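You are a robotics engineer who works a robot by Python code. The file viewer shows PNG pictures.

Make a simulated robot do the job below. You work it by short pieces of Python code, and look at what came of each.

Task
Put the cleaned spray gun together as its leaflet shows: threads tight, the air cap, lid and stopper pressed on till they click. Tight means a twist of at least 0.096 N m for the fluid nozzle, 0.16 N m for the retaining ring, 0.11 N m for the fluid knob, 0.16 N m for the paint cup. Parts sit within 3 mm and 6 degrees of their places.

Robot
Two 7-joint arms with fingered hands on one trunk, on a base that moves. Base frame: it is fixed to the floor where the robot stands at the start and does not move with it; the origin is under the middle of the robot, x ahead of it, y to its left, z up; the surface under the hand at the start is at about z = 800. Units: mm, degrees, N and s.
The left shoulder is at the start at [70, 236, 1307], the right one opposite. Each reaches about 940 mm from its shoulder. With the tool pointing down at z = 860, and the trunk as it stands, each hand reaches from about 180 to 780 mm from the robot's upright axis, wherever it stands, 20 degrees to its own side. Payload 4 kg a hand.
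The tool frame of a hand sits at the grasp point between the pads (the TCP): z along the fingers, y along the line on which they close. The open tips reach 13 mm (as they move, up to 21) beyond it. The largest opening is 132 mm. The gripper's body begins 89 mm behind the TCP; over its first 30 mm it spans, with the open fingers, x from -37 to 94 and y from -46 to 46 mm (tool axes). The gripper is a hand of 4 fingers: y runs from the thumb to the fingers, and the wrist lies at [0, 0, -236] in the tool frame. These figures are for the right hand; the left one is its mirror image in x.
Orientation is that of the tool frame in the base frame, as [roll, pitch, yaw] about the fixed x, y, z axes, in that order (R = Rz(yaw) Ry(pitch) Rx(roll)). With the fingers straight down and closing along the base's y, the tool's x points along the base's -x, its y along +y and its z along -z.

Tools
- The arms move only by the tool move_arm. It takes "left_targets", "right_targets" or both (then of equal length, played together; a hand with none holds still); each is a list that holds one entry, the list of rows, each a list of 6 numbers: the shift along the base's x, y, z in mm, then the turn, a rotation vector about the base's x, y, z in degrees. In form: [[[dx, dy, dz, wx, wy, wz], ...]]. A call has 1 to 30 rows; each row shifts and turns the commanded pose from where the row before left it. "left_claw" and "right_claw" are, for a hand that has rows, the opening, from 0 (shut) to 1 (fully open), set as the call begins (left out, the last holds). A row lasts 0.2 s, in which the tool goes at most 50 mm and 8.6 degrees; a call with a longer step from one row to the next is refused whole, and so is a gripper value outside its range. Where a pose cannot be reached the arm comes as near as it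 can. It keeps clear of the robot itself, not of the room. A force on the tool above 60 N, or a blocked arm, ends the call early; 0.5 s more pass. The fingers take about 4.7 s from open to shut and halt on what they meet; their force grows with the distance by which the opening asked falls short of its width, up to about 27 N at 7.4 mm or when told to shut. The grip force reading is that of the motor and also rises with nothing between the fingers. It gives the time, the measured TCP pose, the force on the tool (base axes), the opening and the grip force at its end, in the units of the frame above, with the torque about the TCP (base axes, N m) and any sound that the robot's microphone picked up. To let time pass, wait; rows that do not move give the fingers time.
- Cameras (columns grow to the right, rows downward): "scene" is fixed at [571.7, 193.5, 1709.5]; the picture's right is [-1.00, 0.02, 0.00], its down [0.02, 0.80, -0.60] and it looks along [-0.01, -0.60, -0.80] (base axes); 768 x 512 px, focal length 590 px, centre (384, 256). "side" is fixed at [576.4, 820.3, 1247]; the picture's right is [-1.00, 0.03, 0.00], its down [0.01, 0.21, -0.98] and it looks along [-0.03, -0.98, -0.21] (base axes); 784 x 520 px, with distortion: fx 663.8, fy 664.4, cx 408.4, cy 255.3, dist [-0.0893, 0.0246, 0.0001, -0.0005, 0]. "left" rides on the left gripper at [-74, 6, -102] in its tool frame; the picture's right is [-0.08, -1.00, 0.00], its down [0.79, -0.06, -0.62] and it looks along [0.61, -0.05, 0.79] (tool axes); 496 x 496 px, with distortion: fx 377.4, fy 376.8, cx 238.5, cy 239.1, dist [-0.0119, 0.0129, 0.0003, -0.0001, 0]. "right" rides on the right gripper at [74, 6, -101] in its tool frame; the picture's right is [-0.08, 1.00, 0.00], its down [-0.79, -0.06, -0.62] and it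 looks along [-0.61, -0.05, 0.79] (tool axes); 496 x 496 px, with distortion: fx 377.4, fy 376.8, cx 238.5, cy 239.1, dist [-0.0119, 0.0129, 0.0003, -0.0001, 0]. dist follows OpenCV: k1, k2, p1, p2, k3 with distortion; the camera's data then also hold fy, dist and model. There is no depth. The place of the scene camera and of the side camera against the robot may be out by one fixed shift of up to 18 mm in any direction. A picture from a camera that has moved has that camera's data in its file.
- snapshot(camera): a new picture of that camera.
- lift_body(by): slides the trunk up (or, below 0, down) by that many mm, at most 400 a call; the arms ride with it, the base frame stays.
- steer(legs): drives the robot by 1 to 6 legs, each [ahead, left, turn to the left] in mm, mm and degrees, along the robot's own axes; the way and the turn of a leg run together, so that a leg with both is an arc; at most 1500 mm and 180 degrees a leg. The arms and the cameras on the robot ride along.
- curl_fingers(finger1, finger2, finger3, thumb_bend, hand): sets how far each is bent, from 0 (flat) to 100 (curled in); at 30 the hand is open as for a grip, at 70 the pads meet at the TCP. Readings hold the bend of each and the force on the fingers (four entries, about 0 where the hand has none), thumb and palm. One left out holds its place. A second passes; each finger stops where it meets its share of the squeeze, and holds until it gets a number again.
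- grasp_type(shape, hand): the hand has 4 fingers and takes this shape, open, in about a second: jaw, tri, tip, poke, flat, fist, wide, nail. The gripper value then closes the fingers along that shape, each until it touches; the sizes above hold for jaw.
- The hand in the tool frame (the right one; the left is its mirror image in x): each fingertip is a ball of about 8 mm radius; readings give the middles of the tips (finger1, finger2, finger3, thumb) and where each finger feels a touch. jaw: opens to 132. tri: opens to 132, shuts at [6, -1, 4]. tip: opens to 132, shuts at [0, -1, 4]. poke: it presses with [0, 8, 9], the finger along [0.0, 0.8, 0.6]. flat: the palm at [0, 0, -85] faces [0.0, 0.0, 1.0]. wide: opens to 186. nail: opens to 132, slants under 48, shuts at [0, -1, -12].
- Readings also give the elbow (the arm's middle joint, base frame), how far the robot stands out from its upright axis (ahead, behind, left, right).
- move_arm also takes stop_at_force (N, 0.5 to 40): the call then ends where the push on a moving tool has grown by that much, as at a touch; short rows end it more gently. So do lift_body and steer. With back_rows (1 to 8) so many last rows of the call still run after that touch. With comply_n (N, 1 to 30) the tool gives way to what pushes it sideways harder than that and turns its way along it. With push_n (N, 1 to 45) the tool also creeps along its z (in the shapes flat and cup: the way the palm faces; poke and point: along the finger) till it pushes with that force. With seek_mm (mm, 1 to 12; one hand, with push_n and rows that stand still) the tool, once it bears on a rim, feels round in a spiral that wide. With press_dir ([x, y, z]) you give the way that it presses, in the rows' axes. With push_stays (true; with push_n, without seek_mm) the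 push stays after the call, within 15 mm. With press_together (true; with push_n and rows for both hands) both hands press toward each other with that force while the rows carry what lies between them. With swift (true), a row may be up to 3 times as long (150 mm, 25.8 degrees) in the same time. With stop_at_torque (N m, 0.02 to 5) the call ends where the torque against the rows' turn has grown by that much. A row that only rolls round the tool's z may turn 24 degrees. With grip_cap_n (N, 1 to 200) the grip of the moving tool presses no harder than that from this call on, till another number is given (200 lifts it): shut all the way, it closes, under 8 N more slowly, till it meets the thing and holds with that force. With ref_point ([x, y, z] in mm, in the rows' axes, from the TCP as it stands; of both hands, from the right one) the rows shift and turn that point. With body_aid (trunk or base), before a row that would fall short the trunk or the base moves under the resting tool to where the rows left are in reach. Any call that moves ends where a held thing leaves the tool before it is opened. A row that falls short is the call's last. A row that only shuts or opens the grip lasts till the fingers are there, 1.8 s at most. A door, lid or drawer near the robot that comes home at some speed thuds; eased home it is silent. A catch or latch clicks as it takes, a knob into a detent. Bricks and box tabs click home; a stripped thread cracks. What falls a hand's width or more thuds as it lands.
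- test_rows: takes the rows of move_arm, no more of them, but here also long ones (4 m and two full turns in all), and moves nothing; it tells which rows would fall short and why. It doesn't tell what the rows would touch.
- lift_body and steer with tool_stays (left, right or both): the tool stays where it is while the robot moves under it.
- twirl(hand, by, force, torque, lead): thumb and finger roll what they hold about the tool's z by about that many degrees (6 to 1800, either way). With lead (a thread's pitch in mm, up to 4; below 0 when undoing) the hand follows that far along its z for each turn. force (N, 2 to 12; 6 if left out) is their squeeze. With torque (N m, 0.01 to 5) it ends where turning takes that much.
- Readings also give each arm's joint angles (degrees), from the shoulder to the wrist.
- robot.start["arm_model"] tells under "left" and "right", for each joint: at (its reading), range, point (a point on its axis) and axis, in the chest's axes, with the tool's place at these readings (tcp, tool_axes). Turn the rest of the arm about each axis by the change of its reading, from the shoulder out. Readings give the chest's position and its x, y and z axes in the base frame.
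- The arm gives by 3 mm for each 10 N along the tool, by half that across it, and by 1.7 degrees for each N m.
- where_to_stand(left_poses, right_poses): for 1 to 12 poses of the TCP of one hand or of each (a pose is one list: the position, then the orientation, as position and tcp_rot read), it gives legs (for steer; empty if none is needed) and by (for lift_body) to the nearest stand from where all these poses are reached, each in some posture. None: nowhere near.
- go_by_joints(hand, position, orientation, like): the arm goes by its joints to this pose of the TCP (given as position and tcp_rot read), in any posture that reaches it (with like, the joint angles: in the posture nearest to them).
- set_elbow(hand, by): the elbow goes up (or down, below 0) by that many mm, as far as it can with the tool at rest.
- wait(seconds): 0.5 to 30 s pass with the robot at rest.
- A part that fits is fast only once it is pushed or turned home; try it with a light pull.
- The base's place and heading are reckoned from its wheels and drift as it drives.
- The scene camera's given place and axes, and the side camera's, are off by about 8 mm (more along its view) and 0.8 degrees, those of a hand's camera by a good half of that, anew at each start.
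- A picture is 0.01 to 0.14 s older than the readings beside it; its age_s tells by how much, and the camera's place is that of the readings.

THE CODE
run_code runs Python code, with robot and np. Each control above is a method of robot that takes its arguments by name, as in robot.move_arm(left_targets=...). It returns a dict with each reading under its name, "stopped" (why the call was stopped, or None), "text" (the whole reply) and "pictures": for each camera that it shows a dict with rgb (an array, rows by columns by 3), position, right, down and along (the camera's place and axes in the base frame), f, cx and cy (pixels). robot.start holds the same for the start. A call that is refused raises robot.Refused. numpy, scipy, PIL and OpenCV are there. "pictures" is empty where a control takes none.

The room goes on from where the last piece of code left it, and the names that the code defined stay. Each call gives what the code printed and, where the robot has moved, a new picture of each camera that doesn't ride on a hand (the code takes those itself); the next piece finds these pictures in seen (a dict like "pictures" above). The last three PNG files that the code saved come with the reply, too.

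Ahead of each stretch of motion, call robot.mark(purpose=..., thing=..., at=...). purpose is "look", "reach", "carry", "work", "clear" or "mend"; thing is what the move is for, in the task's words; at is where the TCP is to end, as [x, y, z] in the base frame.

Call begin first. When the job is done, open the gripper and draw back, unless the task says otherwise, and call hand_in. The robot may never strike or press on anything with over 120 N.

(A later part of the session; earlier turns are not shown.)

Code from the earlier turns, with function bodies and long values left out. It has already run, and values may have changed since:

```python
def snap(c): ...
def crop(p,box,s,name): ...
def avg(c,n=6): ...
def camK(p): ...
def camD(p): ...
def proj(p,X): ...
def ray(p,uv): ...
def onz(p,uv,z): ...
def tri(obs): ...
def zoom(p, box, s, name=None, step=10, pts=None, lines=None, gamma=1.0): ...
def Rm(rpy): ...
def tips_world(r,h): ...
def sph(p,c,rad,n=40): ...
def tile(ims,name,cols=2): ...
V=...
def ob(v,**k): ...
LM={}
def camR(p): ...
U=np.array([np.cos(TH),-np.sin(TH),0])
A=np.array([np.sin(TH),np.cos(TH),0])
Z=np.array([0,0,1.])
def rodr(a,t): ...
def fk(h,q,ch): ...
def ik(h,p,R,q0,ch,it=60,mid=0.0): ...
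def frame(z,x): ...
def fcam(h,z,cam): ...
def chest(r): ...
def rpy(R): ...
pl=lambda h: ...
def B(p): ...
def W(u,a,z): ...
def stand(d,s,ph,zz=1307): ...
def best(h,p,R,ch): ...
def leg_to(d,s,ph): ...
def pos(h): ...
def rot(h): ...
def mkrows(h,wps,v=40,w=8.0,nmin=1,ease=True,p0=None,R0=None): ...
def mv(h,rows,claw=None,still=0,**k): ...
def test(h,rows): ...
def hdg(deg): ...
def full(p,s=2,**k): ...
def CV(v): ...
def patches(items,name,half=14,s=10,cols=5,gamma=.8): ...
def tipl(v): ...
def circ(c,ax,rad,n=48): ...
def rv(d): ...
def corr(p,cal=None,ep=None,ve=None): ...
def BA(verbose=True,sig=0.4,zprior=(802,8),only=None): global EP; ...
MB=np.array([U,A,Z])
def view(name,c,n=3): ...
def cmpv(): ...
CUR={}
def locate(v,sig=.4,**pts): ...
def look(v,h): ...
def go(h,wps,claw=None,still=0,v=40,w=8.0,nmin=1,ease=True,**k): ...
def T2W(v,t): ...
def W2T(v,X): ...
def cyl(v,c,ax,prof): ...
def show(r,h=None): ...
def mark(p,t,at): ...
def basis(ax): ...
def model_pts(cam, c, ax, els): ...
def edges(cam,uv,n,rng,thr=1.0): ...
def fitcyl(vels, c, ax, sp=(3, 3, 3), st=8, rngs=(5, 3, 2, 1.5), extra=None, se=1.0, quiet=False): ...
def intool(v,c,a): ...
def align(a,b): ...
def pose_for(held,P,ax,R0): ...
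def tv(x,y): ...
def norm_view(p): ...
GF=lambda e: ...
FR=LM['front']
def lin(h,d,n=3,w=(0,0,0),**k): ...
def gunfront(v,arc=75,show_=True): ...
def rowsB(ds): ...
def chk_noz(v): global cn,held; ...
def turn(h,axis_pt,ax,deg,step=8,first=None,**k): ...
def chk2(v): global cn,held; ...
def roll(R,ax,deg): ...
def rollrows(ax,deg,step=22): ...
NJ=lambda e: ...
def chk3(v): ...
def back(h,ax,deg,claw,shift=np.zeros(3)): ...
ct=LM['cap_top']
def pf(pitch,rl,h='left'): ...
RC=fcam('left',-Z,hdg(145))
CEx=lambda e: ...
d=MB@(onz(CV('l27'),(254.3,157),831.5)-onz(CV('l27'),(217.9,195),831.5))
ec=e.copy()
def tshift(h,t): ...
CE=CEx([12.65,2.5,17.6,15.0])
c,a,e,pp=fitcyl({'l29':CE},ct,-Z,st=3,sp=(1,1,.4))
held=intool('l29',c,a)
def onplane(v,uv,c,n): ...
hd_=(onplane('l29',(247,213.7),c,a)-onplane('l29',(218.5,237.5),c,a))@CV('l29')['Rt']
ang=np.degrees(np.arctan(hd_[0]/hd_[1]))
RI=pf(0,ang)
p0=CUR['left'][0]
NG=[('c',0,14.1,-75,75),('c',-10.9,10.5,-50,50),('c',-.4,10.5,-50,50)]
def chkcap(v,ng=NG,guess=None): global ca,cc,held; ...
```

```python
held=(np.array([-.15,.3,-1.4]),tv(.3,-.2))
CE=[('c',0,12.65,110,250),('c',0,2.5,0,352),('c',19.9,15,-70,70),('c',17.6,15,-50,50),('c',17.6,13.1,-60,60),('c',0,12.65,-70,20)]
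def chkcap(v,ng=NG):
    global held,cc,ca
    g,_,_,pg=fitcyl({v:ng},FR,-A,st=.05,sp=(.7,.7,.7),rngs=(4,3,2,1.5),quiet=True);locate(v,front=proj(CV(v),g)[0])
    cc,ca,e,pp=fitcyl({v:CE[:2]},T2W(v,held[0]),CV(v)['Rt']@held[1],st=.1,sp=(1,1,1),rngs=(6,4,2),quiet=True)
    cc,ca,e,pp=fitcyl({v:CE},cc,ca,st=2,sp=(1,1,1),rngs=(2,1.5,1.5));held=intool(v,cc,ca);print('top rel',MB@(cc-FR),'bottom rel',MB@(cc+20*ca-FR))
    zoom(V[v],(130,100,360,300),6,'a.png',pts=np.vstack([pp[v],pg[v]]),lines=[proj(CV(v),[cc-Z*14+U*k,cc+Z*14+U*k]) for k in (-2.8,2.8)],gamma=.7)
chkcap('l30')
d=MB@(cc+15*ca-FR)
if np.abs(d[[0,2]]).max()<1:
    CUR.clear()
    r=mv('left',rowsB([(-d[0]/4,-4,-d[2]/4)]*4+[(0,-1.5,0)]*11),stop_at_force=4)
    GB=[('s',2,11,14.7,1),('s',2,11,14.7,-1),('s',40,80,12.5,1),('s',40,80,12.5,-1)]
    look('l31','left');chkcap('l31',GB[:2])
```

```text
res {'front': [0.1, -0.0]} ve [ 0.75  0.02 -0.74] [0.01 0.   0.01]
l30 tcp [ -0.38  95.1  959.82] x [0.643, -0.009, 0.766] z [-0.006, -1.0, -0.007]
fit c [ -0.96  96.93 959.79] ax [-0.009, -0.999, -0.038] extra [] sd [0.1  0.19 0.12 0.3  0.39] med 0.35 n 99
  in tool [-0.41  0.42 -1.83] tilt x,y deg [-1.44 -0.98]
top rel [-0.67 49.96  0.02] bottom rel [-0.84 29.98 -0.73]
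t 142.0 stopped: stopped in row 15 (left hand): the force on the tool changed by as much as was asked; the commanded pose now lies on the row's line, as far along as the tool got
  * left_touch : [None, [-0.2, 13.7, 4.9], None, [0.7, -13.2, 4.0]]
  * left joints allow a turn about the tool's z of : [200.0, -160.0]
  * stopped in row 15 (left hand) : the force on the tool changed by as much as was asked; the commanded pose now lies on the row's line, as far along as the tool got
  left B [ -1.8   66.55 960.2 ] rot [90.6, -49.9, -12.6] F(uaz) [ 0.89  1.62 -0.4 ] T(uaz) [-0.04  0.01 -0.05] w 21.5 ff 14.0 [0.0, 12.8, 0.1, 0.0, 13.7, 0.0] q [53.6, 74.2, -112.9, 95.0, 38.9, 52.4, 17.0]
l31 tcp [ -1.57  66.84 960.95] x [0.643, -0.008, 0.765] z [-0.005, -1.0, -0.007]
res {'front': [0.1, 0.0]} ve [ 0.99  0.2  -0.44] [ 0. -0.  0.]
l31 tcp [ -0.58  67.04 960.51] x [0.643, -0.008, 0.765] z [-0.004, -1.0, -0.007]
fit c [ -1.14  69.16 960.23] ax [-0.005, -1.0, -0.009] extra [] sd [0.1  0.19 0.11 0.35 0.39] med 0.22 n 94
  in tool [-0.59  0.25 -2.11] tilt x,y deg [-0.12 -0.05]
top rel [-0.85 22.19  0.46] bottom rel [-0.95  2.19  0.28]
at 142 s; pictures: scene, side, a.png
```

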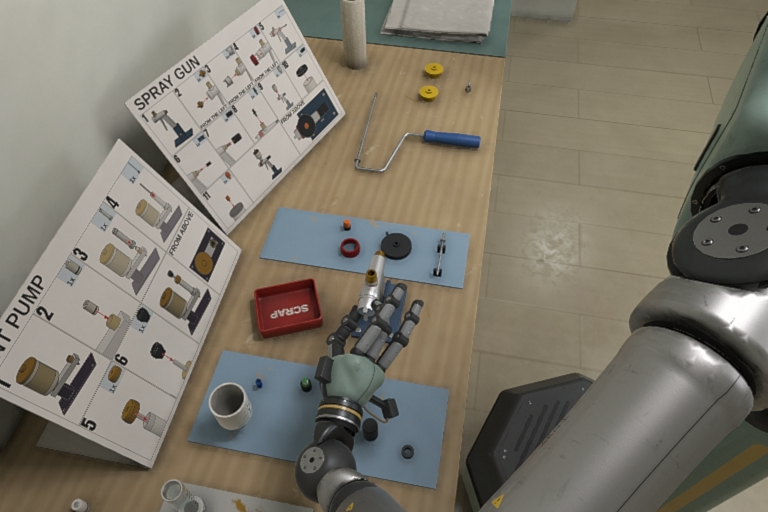

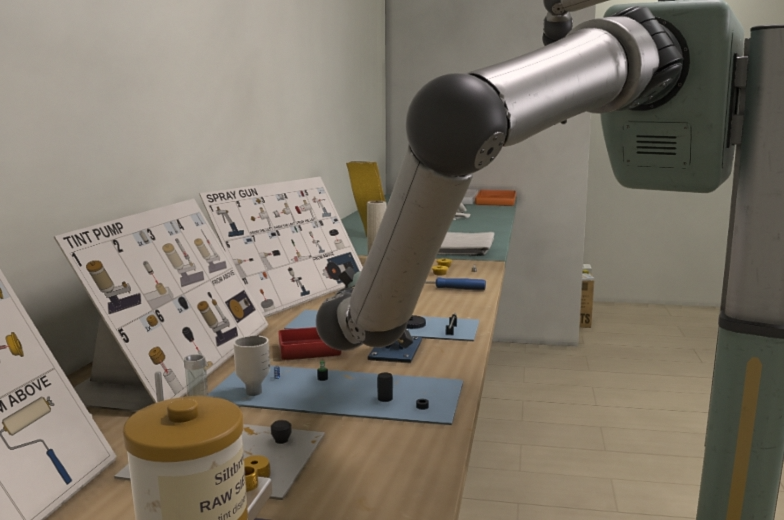

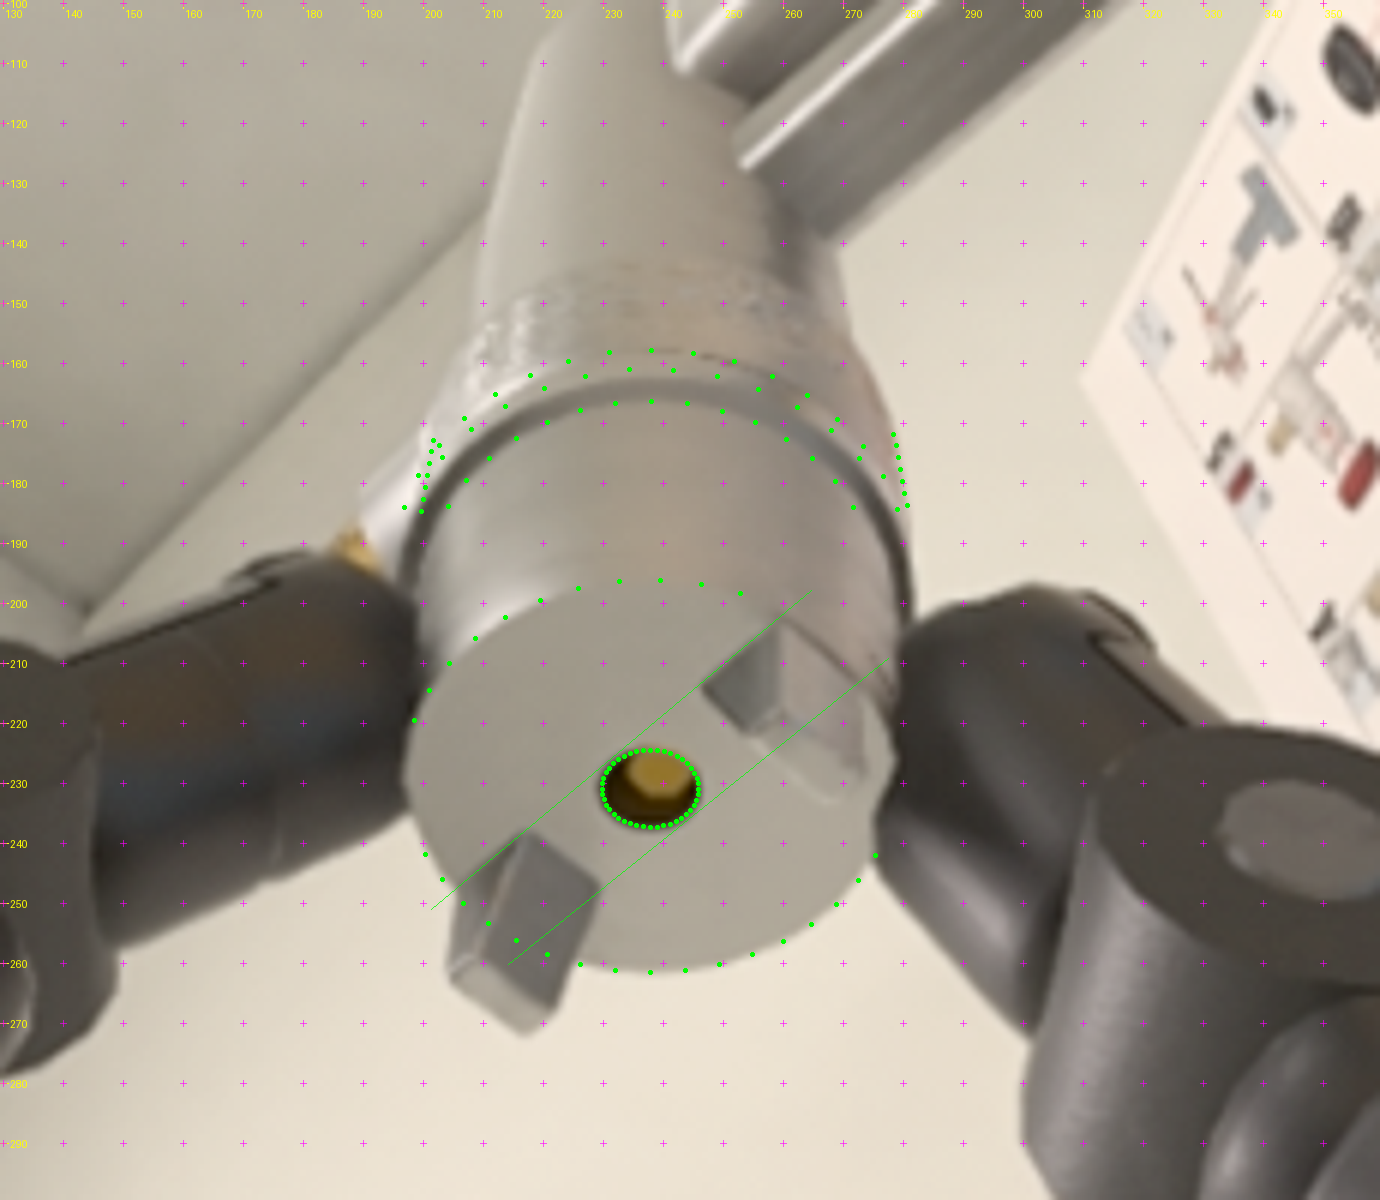

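```python
mark('work','air cap',FR+A*18);CUR.clear()
r=mv('left',rowsB([(.3,-.8,-.2)]+[(0,-.8,0)]*9),claw=0,grip_cap_n=20,stop_at_force=13)
look('l32','left');chkcap('l32',GB[:2])
```

```text
t 144.3 stopped: None
  * left_touch : [None, [-0.1, 13.2, 4.7], None, [1.2, -13.7, 3.1]]
  * left joints allow a turn about the tool's z of : [200.0, -160.0]
  * heard : snap
  left B [ -0.16  64.54 960.  ] rot [90.6, -49.9, -12.6] F(uaz) [ 0.05 10.94  2.  ] T(uaz) [-0.02 -0.    0.01] w 22.3 ff 20.2 [0.0, 22.1, 0.0, 0.0, 20.6, 0.0] q [53.7, 73.8, -112.7, 95.0, 38.4, 51.9, 16.7]
l32 tcp [ -0.32  64.58 960.27] x [0.644, -0.008, 0.765] z [-0.004, -1.0, -0.006]
res {'front': [0.1, 0.0]} ve [ 0.69  0.21 -0.17] [ 0. -0.  0.]
l32 tcp [  0.38  64.78 960.1 ] x [0.644, -0.008, 0.765] z [-0.004, -1.0, -0.006]
fit c [ -0.02  68.11 960.42] ax [0.008, -0.999, -0.031] extra [] sd [0.11 0.21 0.11 0.26 0.31] med 0.23 n 96
  in tool [-0.04  0.5  -3.33] tilt x,y deg [-0.62 -1.43]
top rel [ 0.27 21.14  0.65] bottom rel [0.43 1.15 0.04]
at 144 s; pictures: scene, side, a.png
```

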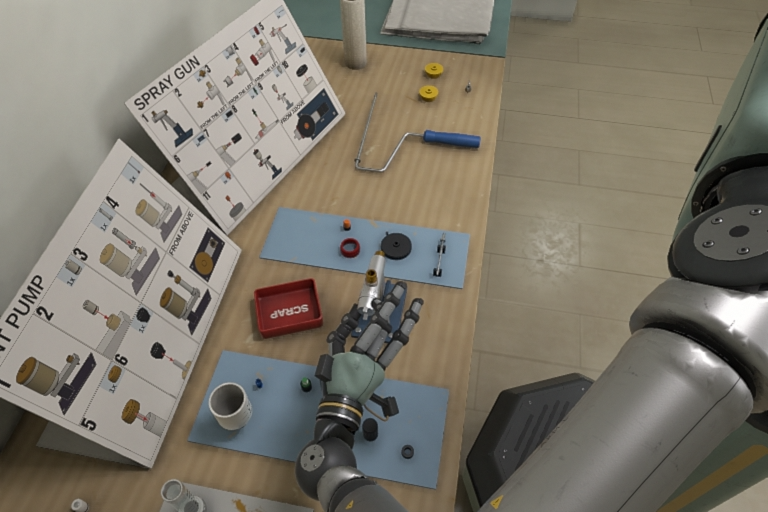

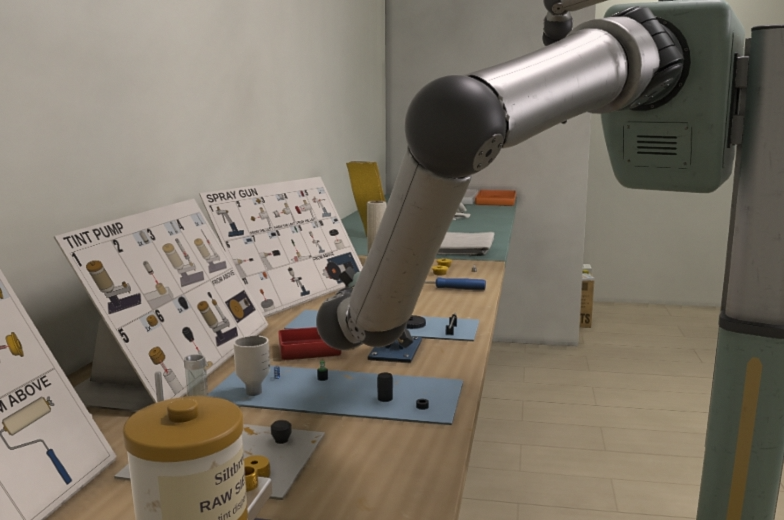

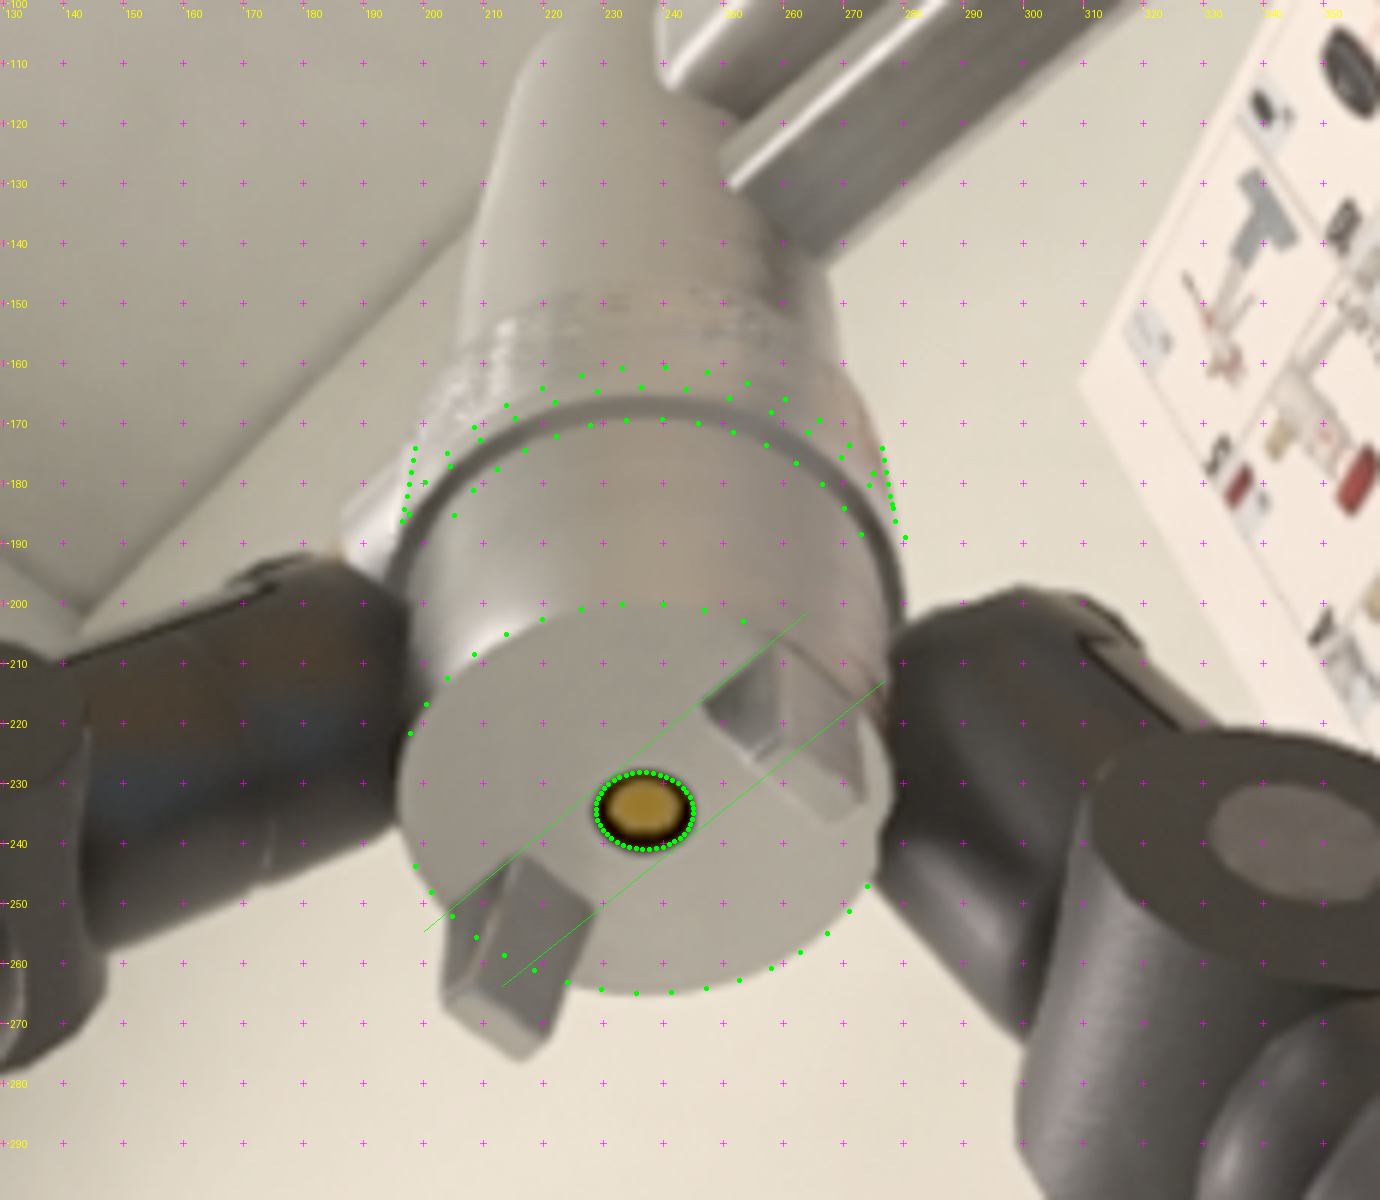

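```python
r=lin('left',(0,6.3,0),5,still=2)
look('l33','left');chkcap('l33',GB[:2])
print('trigger',B(tri([(CV('l2'),(308,123)),(CV('sc0'),(372.8,311.5)),(CV('sd0'),(389.5,314))])[0]))
X=tri([(CV('l2'),(172.3,236.5)),(CV('sc0'),(386.5,232.5)),(CV('r0'),(242,124.3))]);print('screw',B(X[0]),X[1])
rg=LM['ring'];RR_=fcam('left',-Z,hdg(240))
wps=[(FR+A*55,None),(W(55,75,1025),pf(45,5)),(W(82,-70,1020),pf(85,-48)),(rg+Z*110,RR_),(rg+Z*45,RR_)]
test('left',mkrows('left',wps))
```

```text
t 145.8 stopped: None
  * left_mean force : [0.19, 2.6, 0.13]
  * left_touch : [None, [0.1, 13.2, 5.3], None, [-0.1, -12.8, 2.9]]
  * left joints allow a turn about the tool's z of : [200.0, -160.0]
  left B [  0.23  64.63 959.5 ] rot [90.5, -49.9, -12.7] F(uaz) [-0.6   2.84 -0.8 ] T(uaz) [-0.06  0.03 -0.04] w 22.3 ff 19.7 [0.1, 20.5, 0.1, 0.0, 20.2, 0.1] q [53.4, 74.0, -112.5, 94.8, 38.7, 52.3, 17.0]
   meanF(uaz) [-0.35  2.58  0.13]
l33 tcp [  0.05  64.13 959.85] x [0.645, -0.01, 0.764] z [-0.007, -1.0, -0.007]
res {'front': [0.0, 0.0]} ve [ 0.23  0.09 -0.01] [ 0. -0.  0.]
l33 tcp [  0.28  64.22 959.84] x [0.645, -0.01, 0.764] z [-0.007, -1.0, -0.007]
fit c [ -0.12  66.33 960.07] ax [0.007, -0.999, -0.034] extra [] sd [0.12 0.24 0.13 0.31 0.35] med 0.25 n 94
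  in tool [-0.11  0.46 -2.11] tilt x,y deg [-0.64 -1.6 ]
top rel [ 0.17 19.36  0.3 ] bottom rel [ 0.3  -0.63 -0.37]
trigger [ -1.46  21.9  884.71]
screw [  20.2  -203.85  807.85] [[0.1, 0.5], [0.0, 0.2], [0.0, -0.2]]
23 rows: every row is in reach
left fingertips at the last pose, as now bent (base frame): [[671.0, -564.0, 861.0], [642.0, -507.0, 861.0], [707.0, -534.0, 864.0], [614.0, -482.0, 863.0]]
at 146 s; pictures: scene, side, a.png
```

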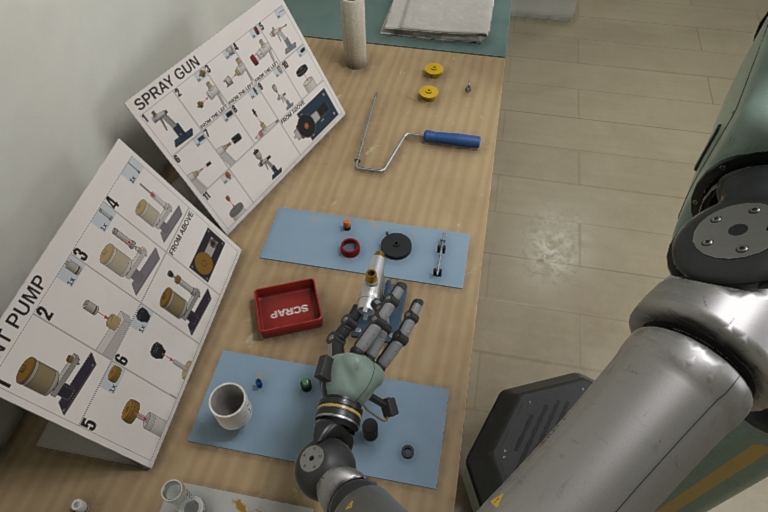

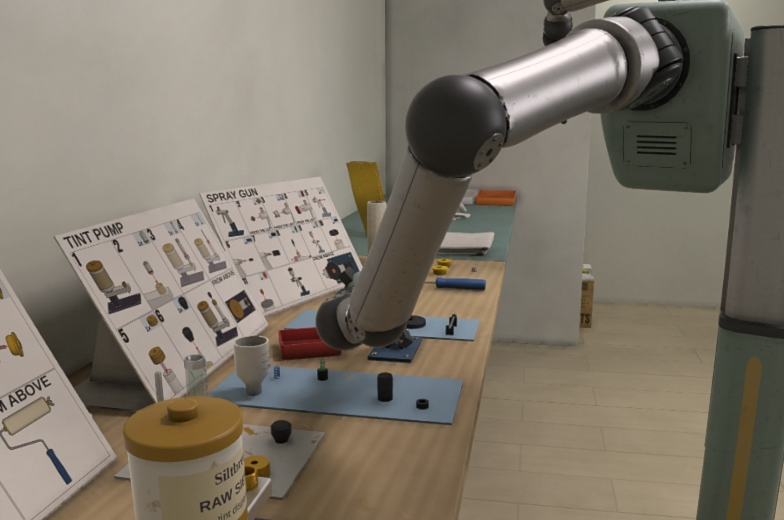

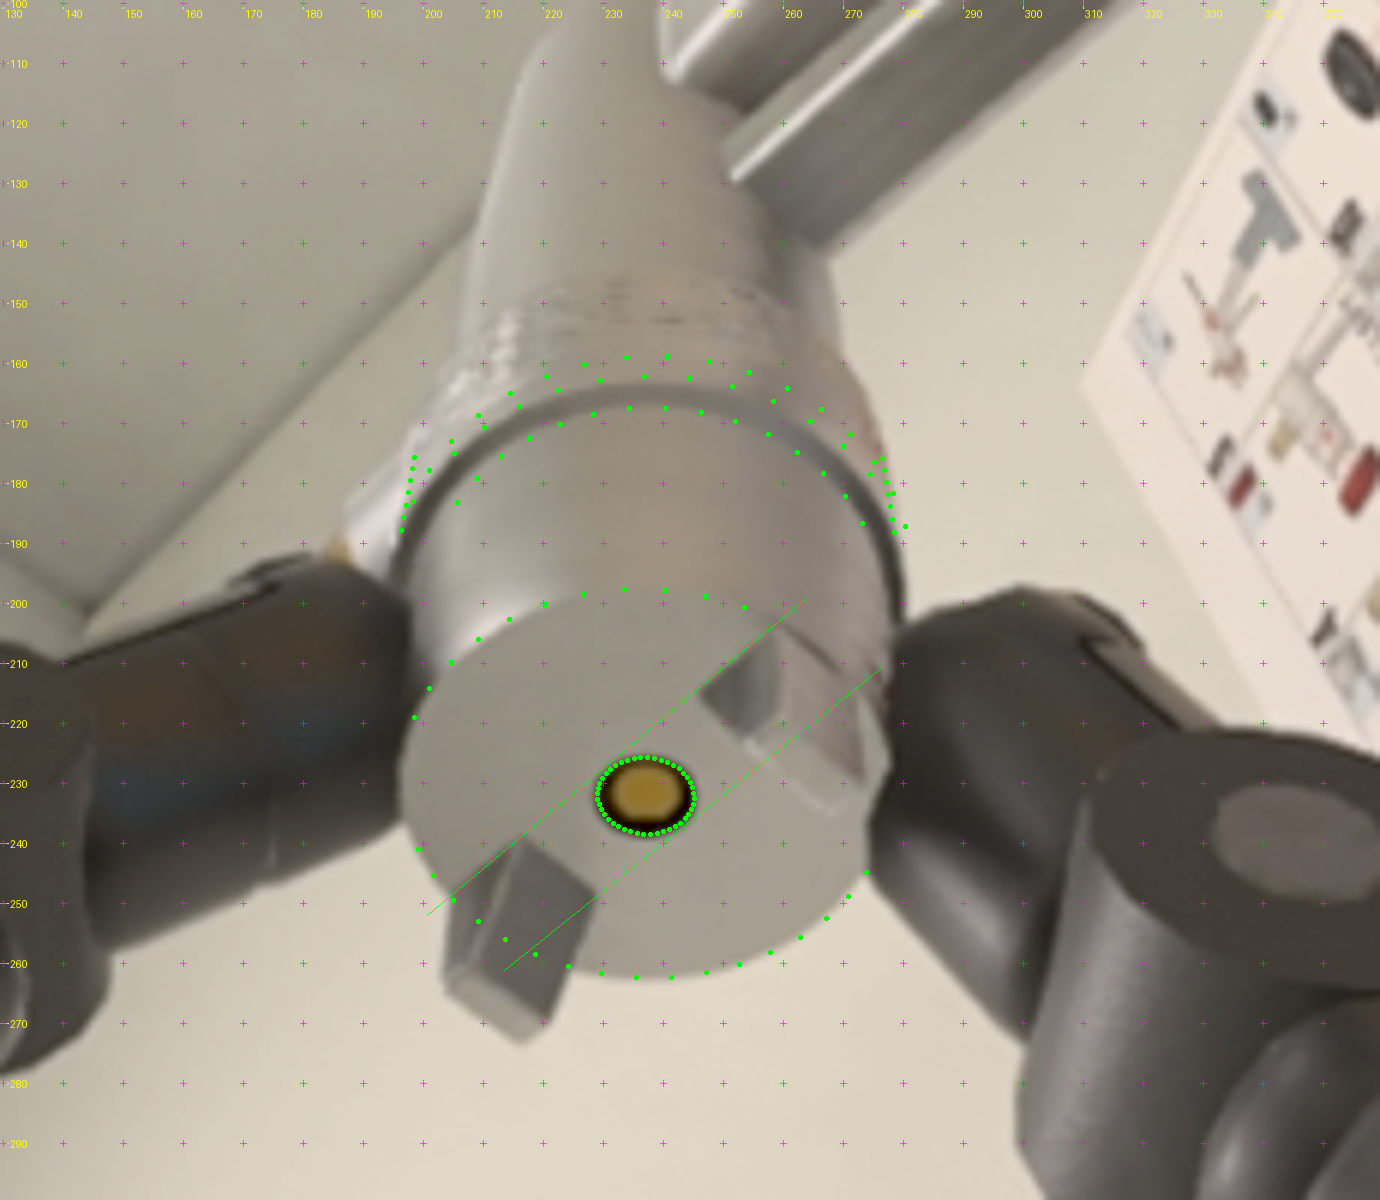

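```python
r=lin('left',(0,3.8,0),3,still=2)
if (MB@r['left_mean force'])[1]<-1.2 and 'heard' not in r:
    mark('clear','air cap',FR+A*55)
    r=mv('left',[[0]*6]+mkrows('left',[(pos('left')+A*35,None)],v=15),claw=52/132)
    look('l34','left')
    mark('reach','retaining ring',rg)
    r=go('left',wps[1:])
    look('l35','left')
    zoom(V['l34'],(130,80,360,260),5,'b.png',gamma=.8)
    full(V['l35'],2.5,name='a.png',lines=cyl('l35',rg,-Z,[(0,13.5),(0,17),(15,18)]),pts=proj(CV('l35'),[LM[n] for n in LM]),gamma=.8)
```

```text
t 146.9 stopped: None
  * left_mean force : [-0.87, -2.59, -2.16]
  * left_touch : [None, [-0.1, 12.4, 4.4], None, [-0.3, -13.7, 3.0]]
  * left joints allow a turn about the tool's z of : [200.0, -160.0]
  left B [ -0.29  66.15 960.5 ] rot [90.6, -49.9, -12.7] F(uaz) [ 0.8  -3.31 -1.9 ] T(uaz) [-0.02 -0.   -0.01] w 22.3 ff 20.4 [0.1, 17.4, 0.0, 0.0, 19.4, 0.1] q [53.3, 74.1, -112.4, 94.8, 38.8, 52.5, 17.0]
   meanF(uaz) [-0.32 -2.71 -2.16]
t 149.5 stopped: None
  * left joints allow a turn about the tool's z of : [200.0, -160.0]
  left B [ -0.29 103.65 960.7 ] rot [90.6, -50.0, -12.6] F(uaz) [-0.22  0.06  0.4 ] T(uaz) [-0.06 -0.01 -0.02] w 52.1 ff 0.1 [0.1, 0.0, 0.0, 0.0, 0.0, 0.0] q [50.3, 76.3, -110.8, 91.8, 42.5, 57.0, 20.2]
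l34 tcp [  0.12 102.46 960.41] x [0.643, -0.009, 0.766] z [-0.005, -1.0, -0.007]
t 154.4 stopped: None
  * left joints allow a turn about the tool's z of : [330.0, -40.0]
  left B [  82.36 -152.44  864.1 ] rot [-179.8, -0.1, 48.3] F(uaz) [-0.77  0.25  1.1 ] T(uaz) [ 0.03 -0.   -0.02] w 52.1 ff 0.0 [0.0, 0.0, 0.0, 0.1, 0.0, 0.1] q [90.2, 8.8, -117.6, 66.9, -64.5, 10.6, 140.6]
l35 tcp [  82.27 -152.02  864.27] x [0.498, 0.867, 0.001] z [-0.002, 0.002, -1.0]
at 154 s; pictures: scene, side, b.png, a.png
```

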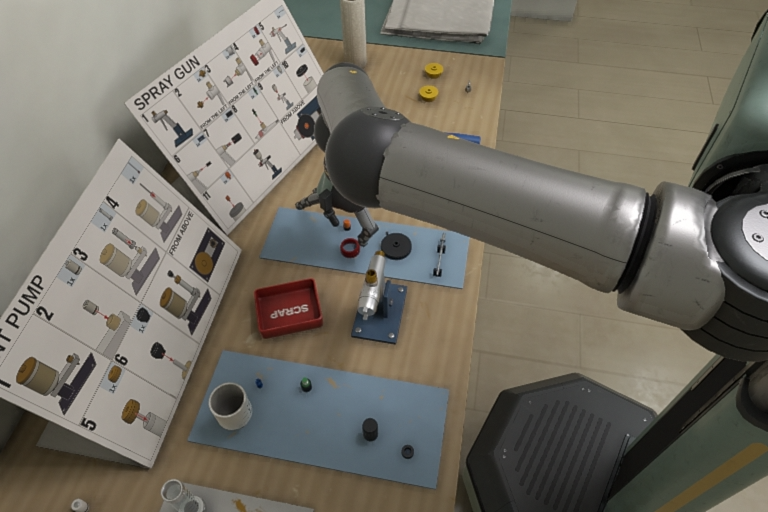

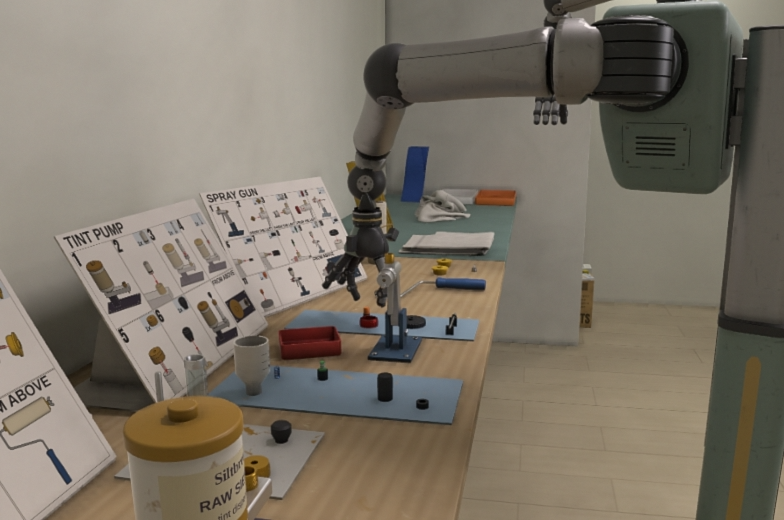

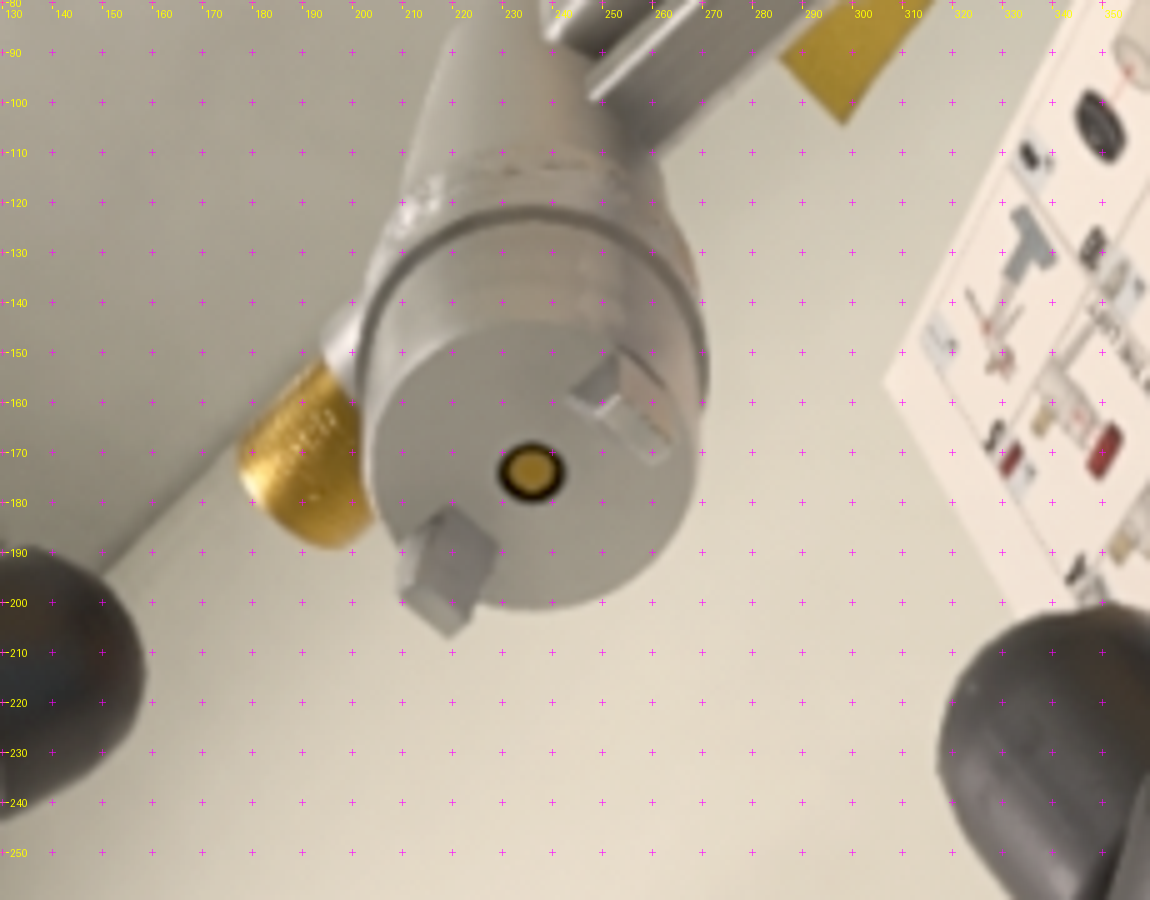

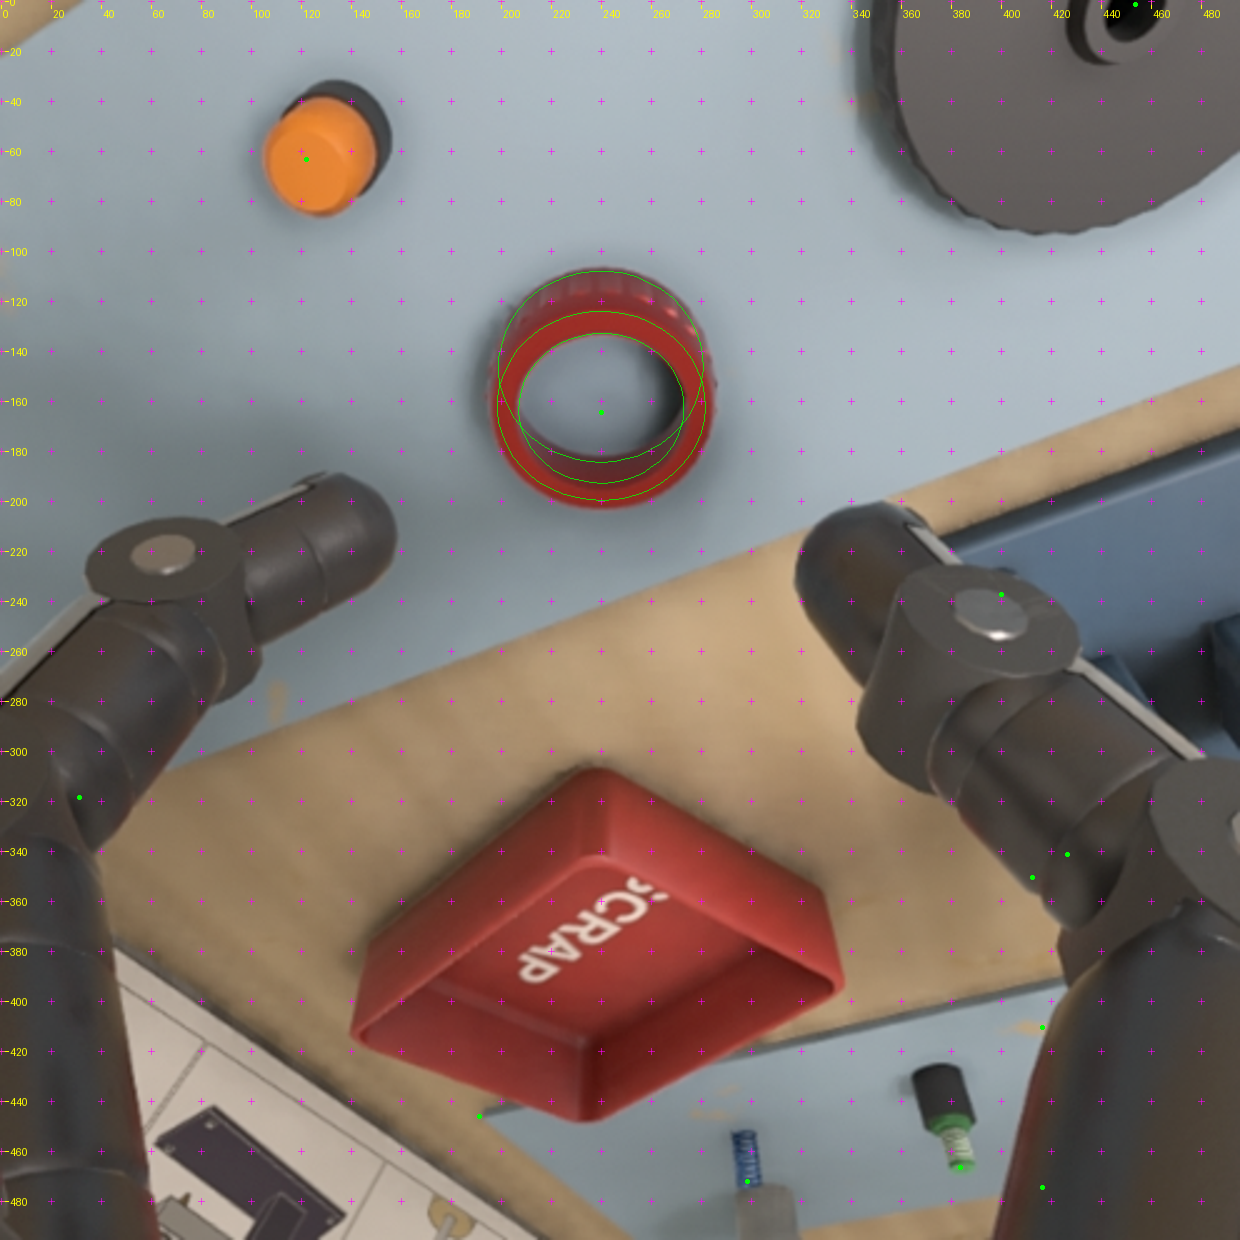

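```python
REx=lambda e:[('c',0,e[0],-80,80),('c',e[1],e[2],110,250),('c',e[3],e[4],-60,60)]
c,a,e,pp=fitcyl({'l35':REx},rg,-Z,st=.05,sp=(1,1,.01),extra=[13.5,1,18.6,14,18.6]);er=e.copy()
zoom(V['l35'],(180,95,300,215),9,'b.png',pts=pp['l35'],gamma=.6)
locate('l35',ring=proj(CV('l35'),c)[0])
r=go('left',[(rg+Z*.2,RR_)],claw=47/132,v=15)
look('l36','left')
c,a,e,pp=fitcyl({'l36':REx(er)},rg,-Z,st=.05,sp=(1,1,.4));intool('l36',c,a)
zoom(V['l36'],(130,130,360,300),6,'a.png',pts=pp['l36'],gamma=.6)
```

```text
fit c [  81.91 -150.84  819.56] ax [-0.0, 0.0, -1.0] extra [13.84 -0.37 17.97 14.77 19.09] sd [0.1  0.17 0.01 0.05 0.05 0.16 0.63 0.27 0.71 0.18] med 0.18 n 52
res {'ring': [-0.0, -0.1]} ve [-0.11 -0.34 -0.18] [-0.  0.  0.]
l35 tcp [  82.15 -152.36  864.09] x [0.498, 0.867, 0.001] z [-0.002, 0.002, -1.0]
t 156.3 stopped: None
  * left joints allow a turn about the tool's z of : [330.0, -50.0]
  left B [  79.5  -149.05  820.1 ] rot [-179.9, 0.0, 48.3] F(uaz) [-0.06 -0.22  0.1 ] T(uaz) [ 0.    0.   -0.01] w 47.6 ff 0.0 [0.1, 0.0, 0.0, 0.0, 0.0, 0.0] q [85.4, 7.6, -118.7, 62.7, -61.5, 8.7, 138.6]
l36 tcp [  80.02 -148.78  819.84] x [0.499, 0.867, -0.0] z [-0.001, 0.001, -1.0]
fit c [  81.09 -151.12  819.99] ax [-0.0, -0.0, -1.0] extra [] sd [0.06 0.09 0.14 0.05 0.05] med 0.24 n 52
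  in tool [-1.49  2.09 -0.16] tilt x,y deg [0.01 0.08]
at 156 s; pictures: scene, side, b.png, a.png
```

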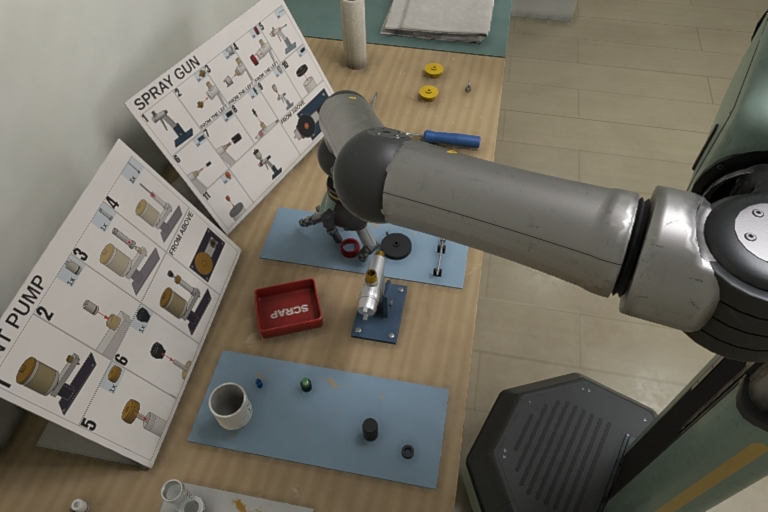

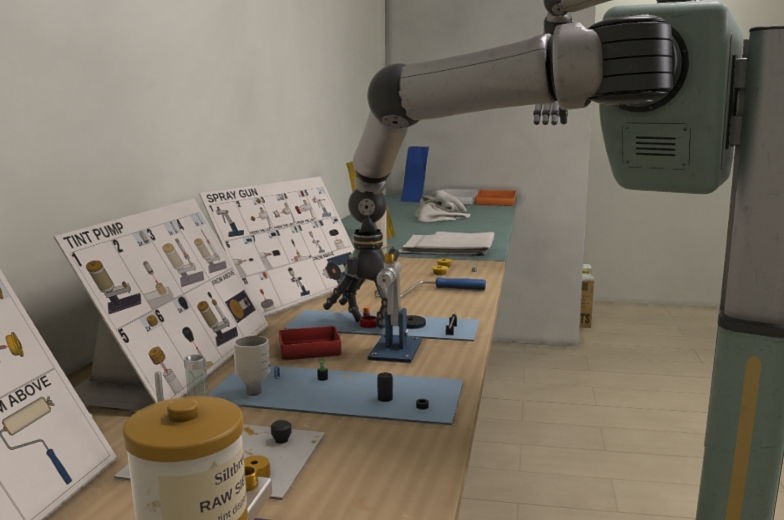

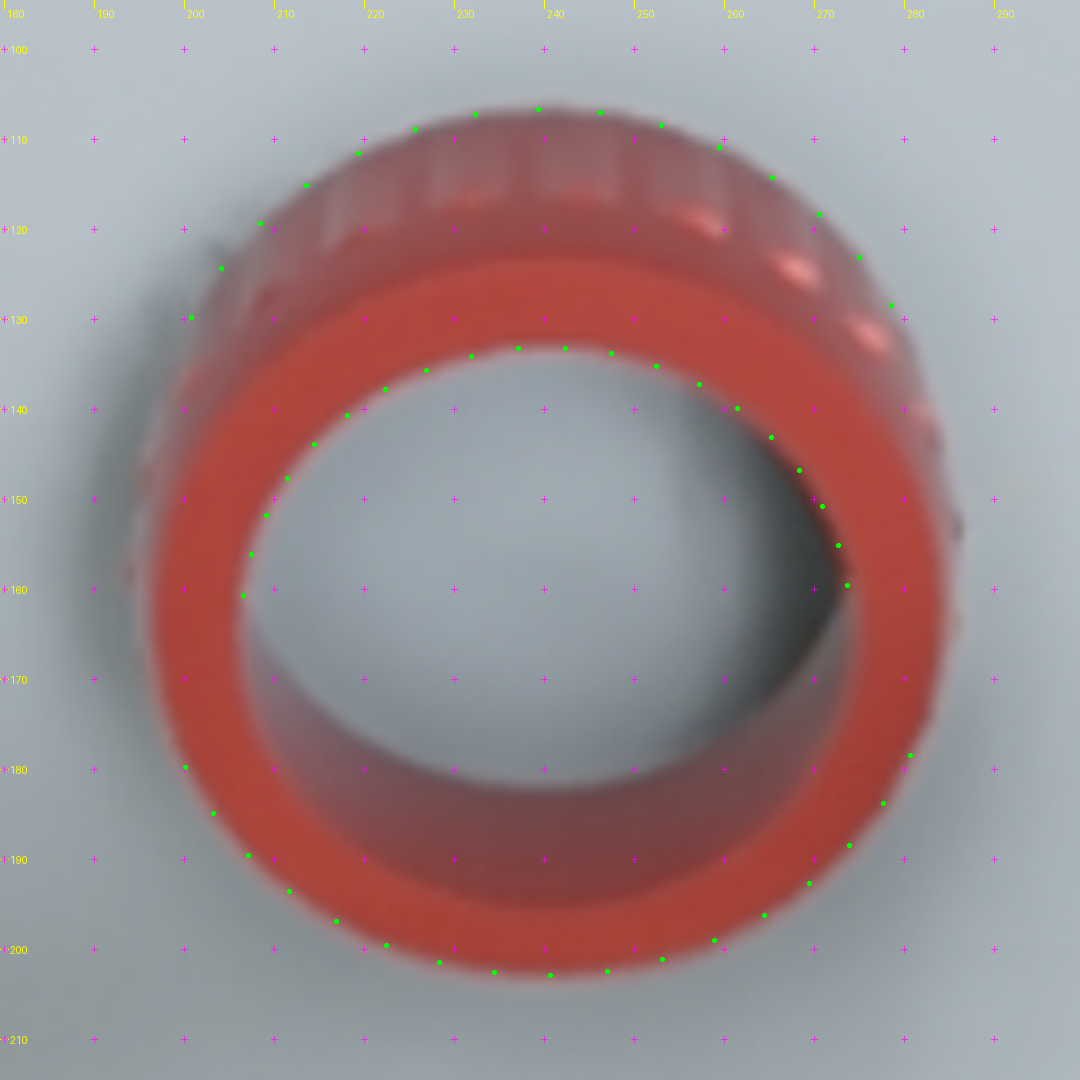

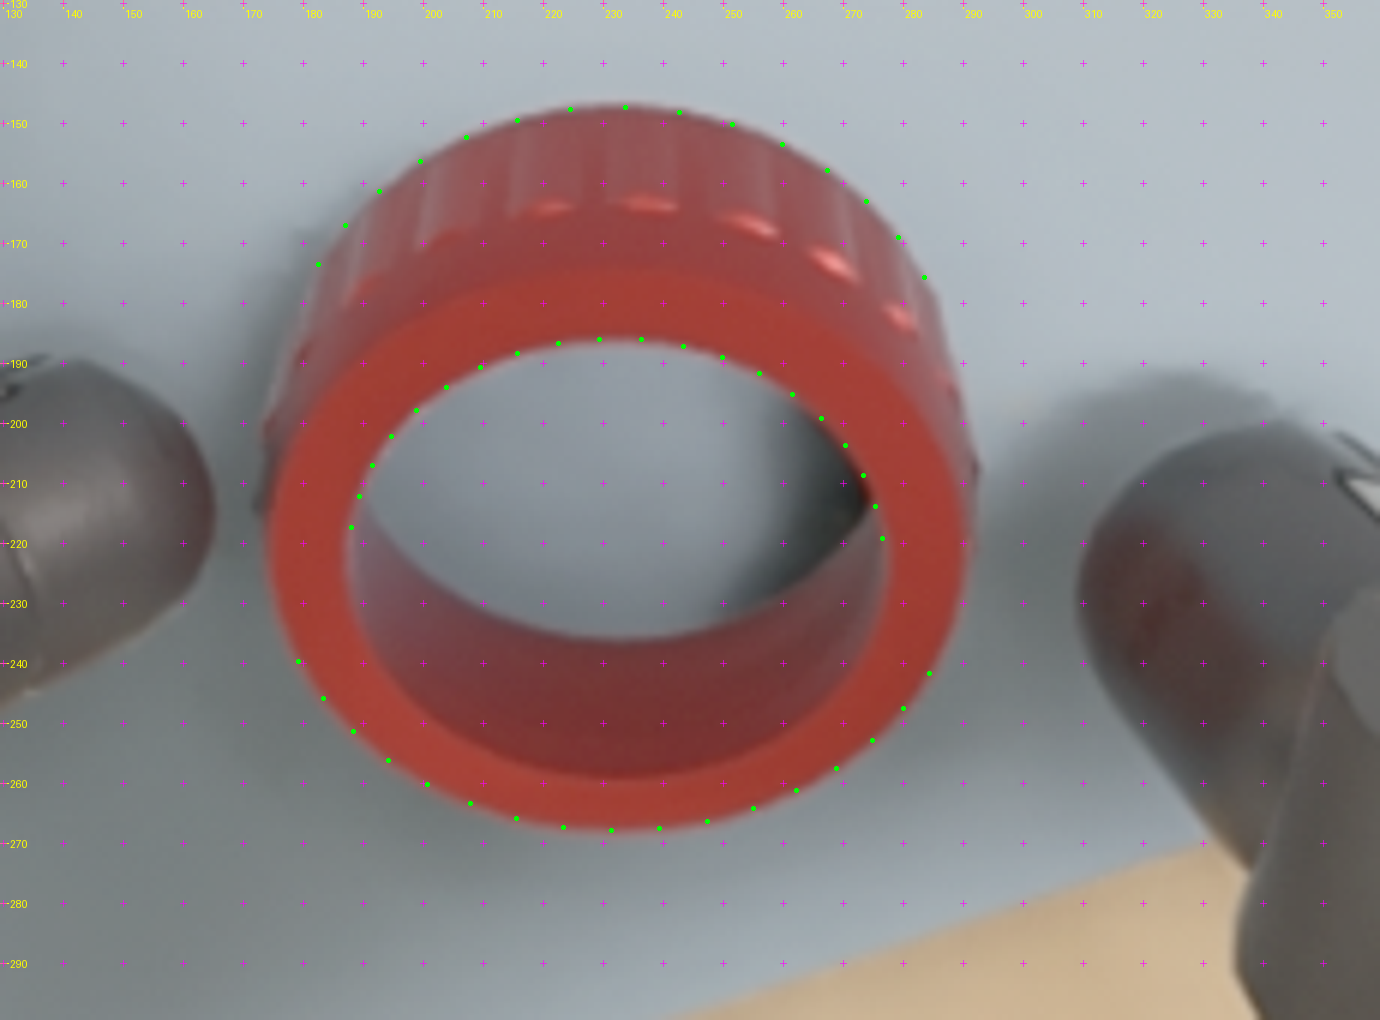

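```python
r=lin('left',tshift('left',(-1.0,1.5,.2)),1,claw=0,still=3,grip_cap_n=15)
look('l37','left')
RE=[('c',0,13.95,-80,80),('c',0,18.15,125,235),('c',14.8,19.1,-55,55),('c',0,13.95,120,240)]
c,a,e,pp=fitcyl({'l37':RE},T2W('l37',(0,0,0)),-Z,st=2,sp=(1,1,.6));held=intool('l37',c,a)
zoom(V['l37'],(130,130,360,300),5,'a.png',pts=pp['l37'],gamma=.6)
```

```text
t 157.6 stopped: None
  * left_mean force : [-0.19, 0.02, -0.07]
  * left_touch : [None, [-1.4, 18.1, 4.7], None, [-2.6, -20.6, 3.4]]
  * left joints allow a turn about the tool's z of : [330.0, -50.0]
  left B [  82.16 -150.03  820.7 ] rot [-179.9, 0.0, 48.3] F(uaz) [-0.57  0.29 -0.8 ] T(uaz) [ 0.02 -0.02  0.03] w 33.7 ff 15.0 [0.0, 10.0, 0.0, 0.0, 10.0, 0.0] q [85.4, 7.3, -118.7, 62.2, -61.5, 8.9, 138.4]
   meanF(uaz) [-0.19 -0.02 -0.07]
l37 tcp [  82.29 -150.02  820.53] x [0.499, 0.867, 0.0] z [-0.001, 0.001, -1.0]
fit c [  80.98 -151.25  821.2 ] ax [0.003, -0.008, -1.0] extra [] sd [0.07 0.1  0.19 0.37 0.23] med 0.27 n 60
  in tool [-1.72 -0.52 -0.67] tilt x,y deg [-0.33  0.44]
at 158 s; pictures: scene, side, a.png
```

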